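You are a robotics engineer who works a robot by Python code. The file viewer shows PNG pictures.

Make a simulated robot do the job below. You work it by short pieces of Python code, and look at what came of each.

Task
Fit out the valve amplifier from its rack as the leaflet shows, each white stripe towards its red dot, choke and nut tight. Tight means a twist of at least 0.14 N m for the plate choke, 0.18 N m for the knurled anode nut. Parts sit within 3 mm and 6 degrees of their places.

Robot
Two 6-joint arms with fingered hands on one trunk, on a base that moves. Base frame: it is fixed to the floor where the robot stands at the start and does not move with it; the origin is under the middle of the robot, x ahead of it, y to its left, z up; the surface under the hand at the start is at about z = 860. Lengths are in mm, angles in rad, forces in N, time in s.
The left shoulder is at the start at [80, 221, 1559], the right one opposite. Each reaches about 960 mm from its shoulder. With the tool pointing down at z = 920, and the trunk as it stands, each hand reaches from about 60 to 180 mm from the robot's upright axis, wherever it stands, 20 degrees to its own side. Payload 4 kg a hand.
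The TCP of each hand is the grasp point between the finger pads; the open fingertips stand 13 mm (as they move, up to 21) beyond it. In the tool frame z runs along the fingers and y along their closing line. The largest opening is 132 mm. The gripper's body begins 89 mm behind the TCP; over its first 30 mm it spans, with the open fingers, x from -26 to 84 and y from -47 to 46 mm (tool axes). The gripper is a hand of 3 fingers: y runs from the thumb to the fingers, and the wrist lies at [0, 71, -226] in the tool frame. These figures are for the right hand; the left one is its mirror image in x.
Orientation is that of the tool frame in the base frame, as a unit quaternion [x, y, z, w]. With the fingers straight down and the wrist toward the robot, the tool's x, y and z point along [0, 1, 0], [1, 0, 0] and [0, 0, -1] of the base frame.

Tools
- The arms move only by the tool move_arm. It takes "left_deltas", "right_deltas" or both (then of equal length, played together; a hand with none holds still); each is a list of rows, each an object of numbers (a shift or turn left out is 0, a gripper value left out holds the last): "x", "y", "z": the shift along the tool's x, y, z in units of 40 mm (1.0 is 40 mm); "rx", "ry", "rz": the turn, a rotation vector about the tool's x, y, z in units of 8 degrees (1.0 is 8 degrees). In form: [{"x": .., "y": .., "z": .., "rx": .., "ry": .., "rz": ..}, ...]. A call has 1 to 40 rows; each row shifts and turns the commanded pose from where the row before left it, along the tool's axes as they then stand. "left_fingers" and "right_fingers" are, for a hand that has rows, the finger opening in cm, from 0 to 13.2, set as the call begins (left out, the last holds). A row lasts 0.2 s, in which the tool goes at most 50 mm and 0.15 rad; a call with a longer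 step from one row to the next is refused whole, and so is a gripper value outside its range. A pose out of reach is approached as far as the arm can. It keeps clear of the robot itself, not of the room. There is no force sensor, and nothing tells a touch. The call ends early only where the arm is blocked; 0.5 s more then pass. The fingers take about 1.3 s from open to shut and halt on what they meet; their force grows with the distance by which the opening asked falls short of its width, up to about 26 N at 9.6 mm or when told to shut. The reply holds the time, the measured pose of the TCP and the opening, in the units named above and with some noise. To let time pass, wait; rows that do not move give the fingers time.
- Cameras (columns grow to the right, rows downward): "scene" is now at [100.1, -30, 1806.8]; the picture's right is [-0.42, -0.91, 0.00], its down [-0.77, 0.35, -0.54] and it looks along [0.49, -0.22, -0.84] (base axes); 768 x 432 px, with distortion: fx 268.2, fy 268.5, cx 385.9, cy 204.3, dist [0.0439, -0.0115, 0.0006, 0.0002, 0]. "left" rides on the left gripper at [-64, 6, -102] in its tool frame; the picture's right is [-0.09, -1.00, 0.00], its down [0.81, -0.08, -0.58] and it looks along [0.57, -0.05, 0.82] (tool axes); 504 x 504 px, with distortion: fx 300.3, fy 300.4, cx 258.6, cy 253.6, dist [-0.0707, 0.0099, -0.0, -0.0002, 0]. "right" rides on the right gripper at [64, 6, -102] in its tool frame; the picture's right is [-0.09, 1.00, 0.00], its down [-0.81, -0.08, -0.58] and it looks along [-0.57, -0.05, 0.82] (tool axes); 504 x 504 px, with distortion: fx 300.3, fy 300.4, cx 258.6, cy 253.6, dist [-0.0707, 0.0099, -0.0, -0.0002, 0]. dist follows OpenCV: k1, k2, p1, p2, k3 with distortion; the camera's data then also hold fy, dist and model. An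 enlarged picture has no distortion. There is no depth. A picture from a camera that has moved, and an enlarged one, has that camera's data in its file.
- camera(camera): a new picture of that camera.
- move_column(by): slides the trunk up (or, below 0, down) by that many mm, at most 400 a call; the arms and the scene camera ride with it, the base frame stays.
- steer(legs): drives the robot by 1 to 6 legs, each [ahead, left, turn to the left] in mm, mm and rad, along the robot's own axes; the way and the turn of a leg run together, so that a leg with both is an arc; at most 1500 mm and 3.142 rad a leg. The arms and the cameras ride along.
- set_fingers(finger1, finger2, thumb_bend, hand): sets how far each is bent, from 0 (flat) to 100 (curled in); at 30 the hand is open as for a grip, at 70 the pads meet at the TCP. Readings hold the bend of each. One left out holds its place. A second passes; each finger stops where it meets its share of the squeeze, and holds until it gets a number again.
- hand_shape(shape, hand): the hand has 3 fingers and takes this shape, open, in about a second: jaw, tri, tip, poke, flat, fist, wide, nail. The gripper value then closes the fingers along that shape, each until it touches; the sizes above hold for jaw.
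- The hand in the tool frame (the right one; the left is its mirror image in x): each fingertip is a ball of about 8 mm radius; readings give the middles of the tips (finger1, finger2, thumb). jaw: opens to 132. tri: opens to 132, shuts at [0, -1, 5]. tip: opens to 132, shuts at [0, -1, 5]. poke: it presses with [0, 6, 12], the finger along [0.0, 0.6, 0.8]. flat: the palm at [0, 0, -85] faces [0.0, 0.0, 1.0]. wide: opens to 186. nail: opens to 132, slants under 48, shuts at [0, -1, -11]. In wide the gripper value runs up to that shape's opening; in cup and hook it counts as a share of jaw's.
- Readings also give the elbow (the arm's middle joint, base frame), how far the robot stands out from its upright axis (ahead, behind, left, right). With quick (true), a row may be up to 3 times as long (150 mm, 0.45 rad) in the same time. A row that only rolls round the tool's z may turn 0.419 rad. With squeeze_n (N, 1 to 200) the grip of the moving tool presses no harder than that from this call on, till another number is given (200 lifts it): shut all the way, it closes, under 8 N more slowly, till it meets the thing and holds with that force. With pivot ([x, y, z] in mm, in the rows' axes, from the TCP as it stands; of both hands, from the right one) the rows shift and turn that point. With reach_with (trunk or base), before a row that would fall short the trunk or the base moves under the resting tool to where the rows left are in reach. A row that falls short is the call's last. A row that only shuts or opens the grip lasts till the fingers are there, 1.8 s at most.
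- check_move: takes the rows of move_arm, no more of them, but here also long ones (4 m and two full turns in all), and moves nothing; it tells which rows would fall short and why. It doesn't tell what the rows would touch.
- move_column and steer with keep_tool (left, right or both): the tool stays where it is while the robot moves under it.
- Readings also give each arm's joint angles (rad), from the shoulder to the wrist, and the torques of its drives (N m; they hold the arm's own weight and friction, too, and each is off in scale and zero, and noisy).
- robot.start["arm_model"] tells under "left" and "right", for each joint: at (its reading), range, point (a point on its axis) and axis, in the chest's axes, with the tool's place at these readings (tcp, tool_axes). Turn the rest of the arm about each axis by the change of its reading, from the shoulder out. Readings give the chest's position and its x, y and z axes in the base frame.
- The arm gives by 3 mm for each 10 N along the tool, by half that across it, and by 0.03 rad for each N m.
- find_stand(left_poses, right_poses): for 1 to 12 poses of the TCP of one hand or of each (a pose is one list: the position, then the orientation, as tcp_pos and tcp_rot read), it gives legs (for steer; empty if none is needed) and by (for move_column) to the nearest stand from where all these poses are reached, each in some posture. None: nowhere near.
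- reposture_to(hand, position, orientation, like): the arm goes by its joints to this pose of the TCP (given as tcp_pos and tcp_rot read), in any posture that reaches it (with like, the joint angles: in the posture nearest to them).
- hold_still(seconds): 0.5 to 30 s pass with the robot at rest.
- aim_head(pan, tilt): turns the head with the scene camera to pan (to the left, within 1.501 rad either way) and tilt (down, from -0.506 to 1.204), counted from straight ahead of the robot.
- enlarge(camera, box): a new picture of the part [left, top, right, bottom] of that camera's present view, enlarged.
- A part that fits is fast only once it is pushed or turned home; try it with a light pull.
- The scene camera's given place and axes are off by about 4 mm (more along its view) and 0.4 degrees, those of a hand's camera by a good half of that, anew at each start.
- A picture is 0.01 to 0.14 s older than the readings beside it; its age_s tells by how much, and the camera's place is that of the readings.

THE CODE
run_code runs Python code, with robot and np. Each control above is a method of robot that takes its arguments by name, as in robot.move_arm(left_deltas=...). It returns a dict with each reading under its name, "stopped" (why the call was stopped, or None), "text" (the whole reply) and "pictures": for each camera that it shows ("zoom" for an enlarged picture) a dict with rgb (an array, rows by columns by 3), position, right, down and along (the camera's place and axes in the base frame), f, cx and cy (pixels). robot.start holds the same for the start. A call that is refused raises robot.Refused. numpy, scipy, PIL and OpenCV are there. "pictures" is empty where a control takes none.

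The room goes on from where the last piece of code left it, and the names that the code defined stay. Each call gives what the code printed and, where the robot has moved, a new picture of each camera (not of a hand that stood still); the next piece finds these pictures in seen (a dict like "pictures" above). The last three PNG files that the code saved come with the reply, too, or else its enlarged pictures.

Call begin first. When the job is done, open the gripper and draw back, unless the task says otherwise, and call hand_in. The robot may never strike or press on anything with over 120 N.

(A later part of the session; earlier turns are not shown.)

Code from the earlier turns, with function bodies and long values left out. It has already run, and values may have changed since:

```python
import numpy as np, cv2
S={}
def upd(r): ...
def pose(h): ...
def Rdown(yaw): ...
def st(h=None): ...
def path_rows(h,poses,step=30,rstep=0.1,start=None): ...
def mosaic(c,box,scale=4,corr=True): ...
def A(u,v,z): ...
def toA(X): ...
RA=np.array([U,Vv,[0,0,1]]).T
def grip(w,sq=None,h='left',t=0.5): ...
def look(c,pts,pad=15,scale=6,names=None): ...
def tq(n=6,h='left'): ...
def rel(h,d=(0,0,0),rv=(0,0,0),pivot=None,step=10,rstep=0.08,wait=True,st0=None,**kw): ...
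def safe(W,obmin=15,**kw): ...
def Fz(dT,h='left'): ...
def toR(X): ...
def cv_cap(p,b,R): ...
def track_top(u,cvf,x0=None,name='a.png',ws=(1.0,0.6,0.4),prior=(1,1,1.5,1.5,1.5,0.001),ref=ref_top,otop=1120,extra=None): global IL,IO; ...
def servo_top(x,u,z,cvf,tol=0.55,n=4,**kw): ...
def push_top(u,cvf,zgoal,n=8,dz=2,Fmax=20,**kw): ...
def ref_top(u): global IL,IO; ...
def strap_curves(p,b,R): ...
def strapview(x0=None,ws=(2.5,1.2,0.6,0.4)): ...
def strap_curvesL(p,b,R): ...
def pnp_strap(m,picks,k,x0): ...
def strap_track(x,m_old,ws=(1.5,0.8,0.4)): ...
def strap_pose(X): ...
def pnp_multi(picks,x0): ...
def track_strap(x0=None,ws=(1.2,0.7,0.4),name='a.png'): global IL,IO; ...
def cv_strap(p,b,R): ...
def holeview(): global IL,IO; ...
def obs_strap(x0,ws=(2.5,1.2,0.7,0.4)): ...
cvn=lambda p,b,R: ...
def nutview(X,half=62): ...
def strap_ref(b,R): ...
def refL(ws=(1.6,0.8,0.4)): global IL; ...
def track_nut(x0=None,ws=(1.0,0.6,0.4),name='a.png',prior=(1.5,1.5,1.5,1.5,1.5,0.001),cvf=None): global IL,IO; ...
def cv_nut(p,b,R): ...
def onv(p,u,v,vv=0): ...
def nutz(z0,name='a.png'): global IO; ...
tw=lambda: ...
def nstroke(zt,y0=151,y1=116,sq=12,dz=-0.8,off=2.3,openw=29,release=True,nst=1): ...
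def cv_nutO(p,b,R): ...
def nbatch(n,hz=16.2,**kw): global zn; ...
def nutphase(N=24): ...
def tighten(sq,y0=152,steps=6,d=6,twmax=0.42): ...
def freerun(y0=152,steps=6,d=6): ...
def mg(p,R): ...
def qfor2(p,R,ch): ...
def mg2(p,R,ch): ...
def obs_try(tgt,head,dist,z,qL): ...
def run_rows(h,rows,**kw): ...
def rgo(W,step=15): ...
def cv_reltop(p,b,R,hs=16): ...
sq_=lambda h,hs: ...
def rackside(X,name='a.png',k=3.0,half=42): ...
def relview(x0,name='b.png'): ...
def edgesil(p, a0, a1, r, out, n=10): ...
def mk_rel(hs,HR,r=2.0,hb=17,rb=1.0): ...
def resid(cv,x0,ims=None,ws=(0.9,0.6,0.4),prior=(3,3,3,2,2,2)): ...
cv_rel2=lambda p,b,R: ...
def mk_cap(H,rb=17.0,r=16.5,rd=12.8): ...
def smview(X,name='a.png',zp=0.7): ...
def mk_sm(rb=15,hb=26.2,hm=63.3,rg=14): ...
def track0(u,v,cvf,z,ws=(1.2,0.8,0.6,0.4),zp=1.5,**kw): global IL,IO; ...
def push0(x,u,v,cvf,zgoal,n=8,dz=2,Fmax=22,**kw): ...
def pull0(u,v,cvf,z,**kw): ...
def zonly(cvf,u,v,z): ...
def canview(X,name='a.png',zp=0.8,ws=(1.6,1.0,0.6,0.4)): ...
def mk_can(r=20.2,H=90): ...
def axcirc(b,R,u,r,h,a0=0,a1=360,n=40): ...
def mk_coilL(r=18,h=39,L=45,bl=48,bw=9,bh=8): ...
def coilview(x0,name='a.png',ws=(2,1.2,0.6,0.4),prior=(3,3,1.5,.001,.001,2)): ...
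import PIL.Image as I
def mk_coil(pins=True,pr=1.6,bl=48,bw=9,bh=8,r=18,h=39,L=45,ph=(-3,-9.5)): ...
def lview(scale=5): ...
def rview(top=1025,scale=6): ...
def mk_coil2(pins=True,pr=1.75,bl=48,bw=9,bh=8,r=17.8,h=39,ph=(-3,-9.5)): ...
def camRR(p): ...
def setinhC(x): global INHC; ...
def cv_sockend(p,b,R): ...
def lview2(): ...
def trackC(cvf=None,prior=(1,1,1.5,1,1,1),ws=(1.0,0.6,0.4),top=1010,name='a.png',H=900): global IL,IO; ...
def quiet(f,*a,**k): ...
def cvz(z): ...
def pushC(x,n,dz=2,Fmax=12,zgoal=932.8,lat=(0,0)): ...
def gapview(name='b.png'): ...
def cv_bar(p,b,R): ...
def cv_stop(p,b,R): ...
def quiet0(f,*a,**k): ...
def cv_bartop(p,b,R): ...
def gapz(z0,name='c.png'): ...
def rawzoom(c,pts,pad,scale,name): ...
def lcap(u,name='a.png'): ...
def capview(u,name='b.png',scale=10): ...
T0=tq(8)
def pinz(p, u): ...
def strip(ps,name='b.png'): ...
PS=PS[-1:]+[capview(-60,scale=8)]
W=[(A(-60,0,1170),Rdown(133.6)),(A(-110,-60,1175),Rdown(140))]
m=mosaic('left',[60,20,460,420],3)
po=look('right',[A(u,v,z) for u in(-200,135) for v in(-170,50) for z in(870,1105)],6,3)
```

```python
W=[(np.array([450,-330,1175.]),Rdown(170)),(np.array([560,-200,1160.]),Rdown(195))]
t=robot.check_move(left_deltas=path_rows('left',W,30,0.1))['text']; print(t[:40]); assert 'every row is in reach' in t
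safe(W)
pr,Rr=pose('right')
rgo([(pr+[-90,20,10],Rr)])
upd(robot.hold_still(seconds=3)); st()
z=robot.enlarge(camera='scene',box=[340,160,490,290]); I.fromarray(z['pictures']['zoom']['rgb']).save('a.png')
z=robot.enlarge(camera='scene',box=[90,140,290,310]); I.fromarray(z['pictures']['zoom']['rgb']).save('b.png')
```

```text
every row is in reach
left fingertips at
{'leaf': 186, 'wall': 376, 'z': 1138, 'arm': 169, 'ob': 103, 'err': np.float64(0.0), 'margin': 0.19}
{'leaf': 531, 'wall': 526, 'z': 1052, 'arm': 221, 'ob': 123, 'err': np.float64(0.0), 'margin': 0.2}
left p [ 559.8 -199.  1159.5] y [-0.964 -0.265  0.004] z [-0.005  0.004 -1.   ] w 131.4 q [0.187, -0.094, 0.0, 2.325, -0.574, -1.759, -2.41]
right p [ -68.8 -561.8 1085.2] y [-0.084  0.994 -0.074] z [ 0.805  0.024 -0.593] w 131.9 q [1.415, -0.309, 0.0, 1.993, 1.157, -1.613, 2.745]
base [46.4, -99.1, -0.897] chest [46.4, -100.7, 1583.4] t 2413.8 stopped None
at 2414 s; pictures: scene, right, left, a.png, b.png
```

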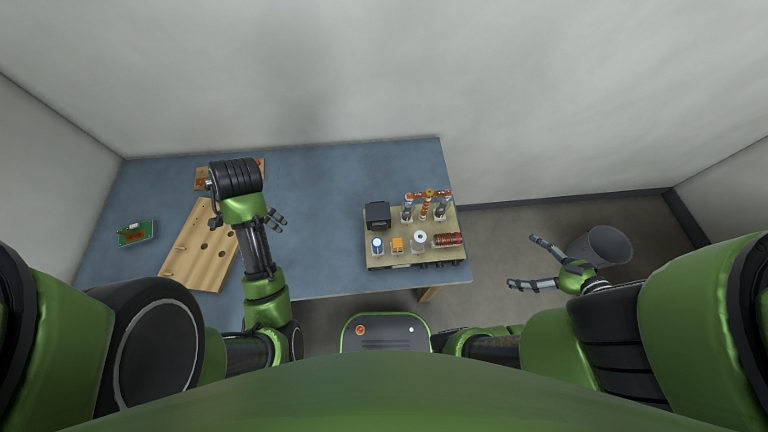

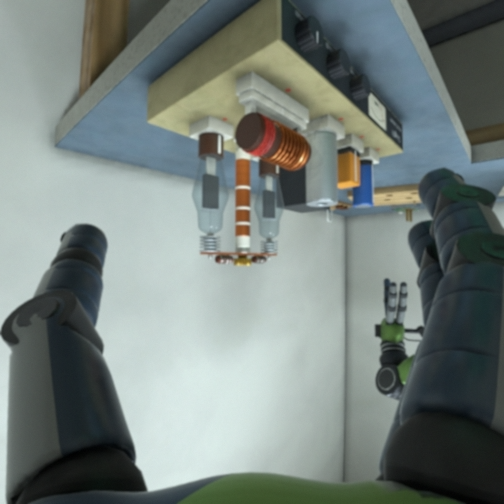

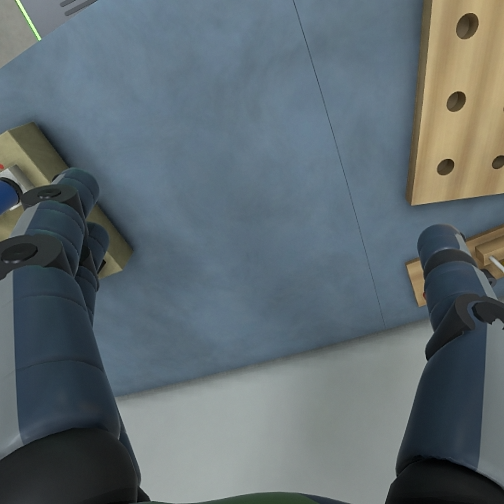

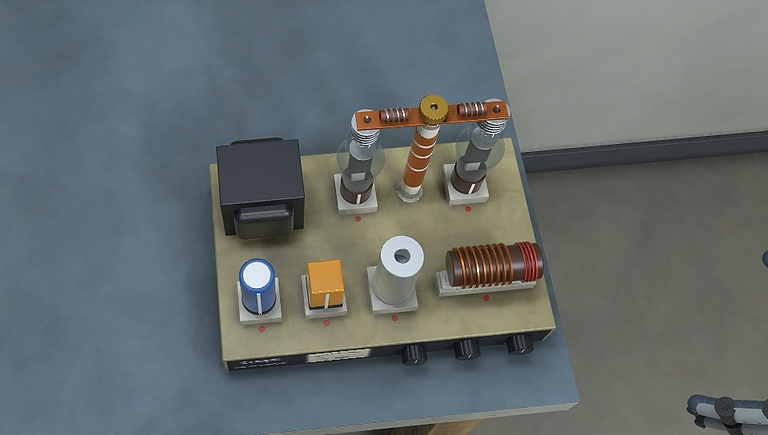

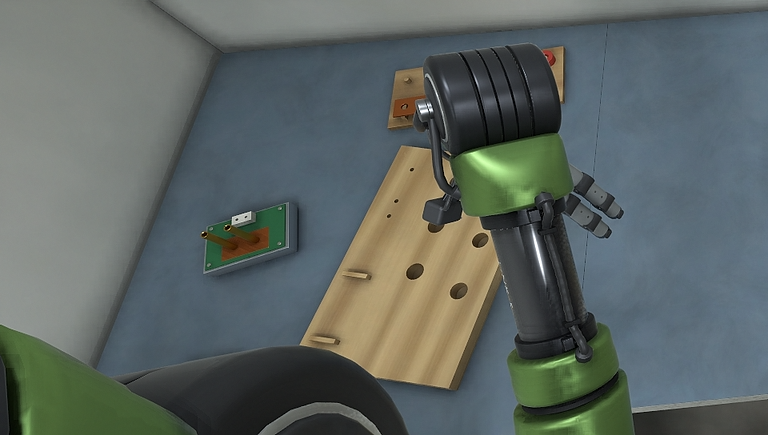

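Request:
hand_in()

```text
Handed in.
```

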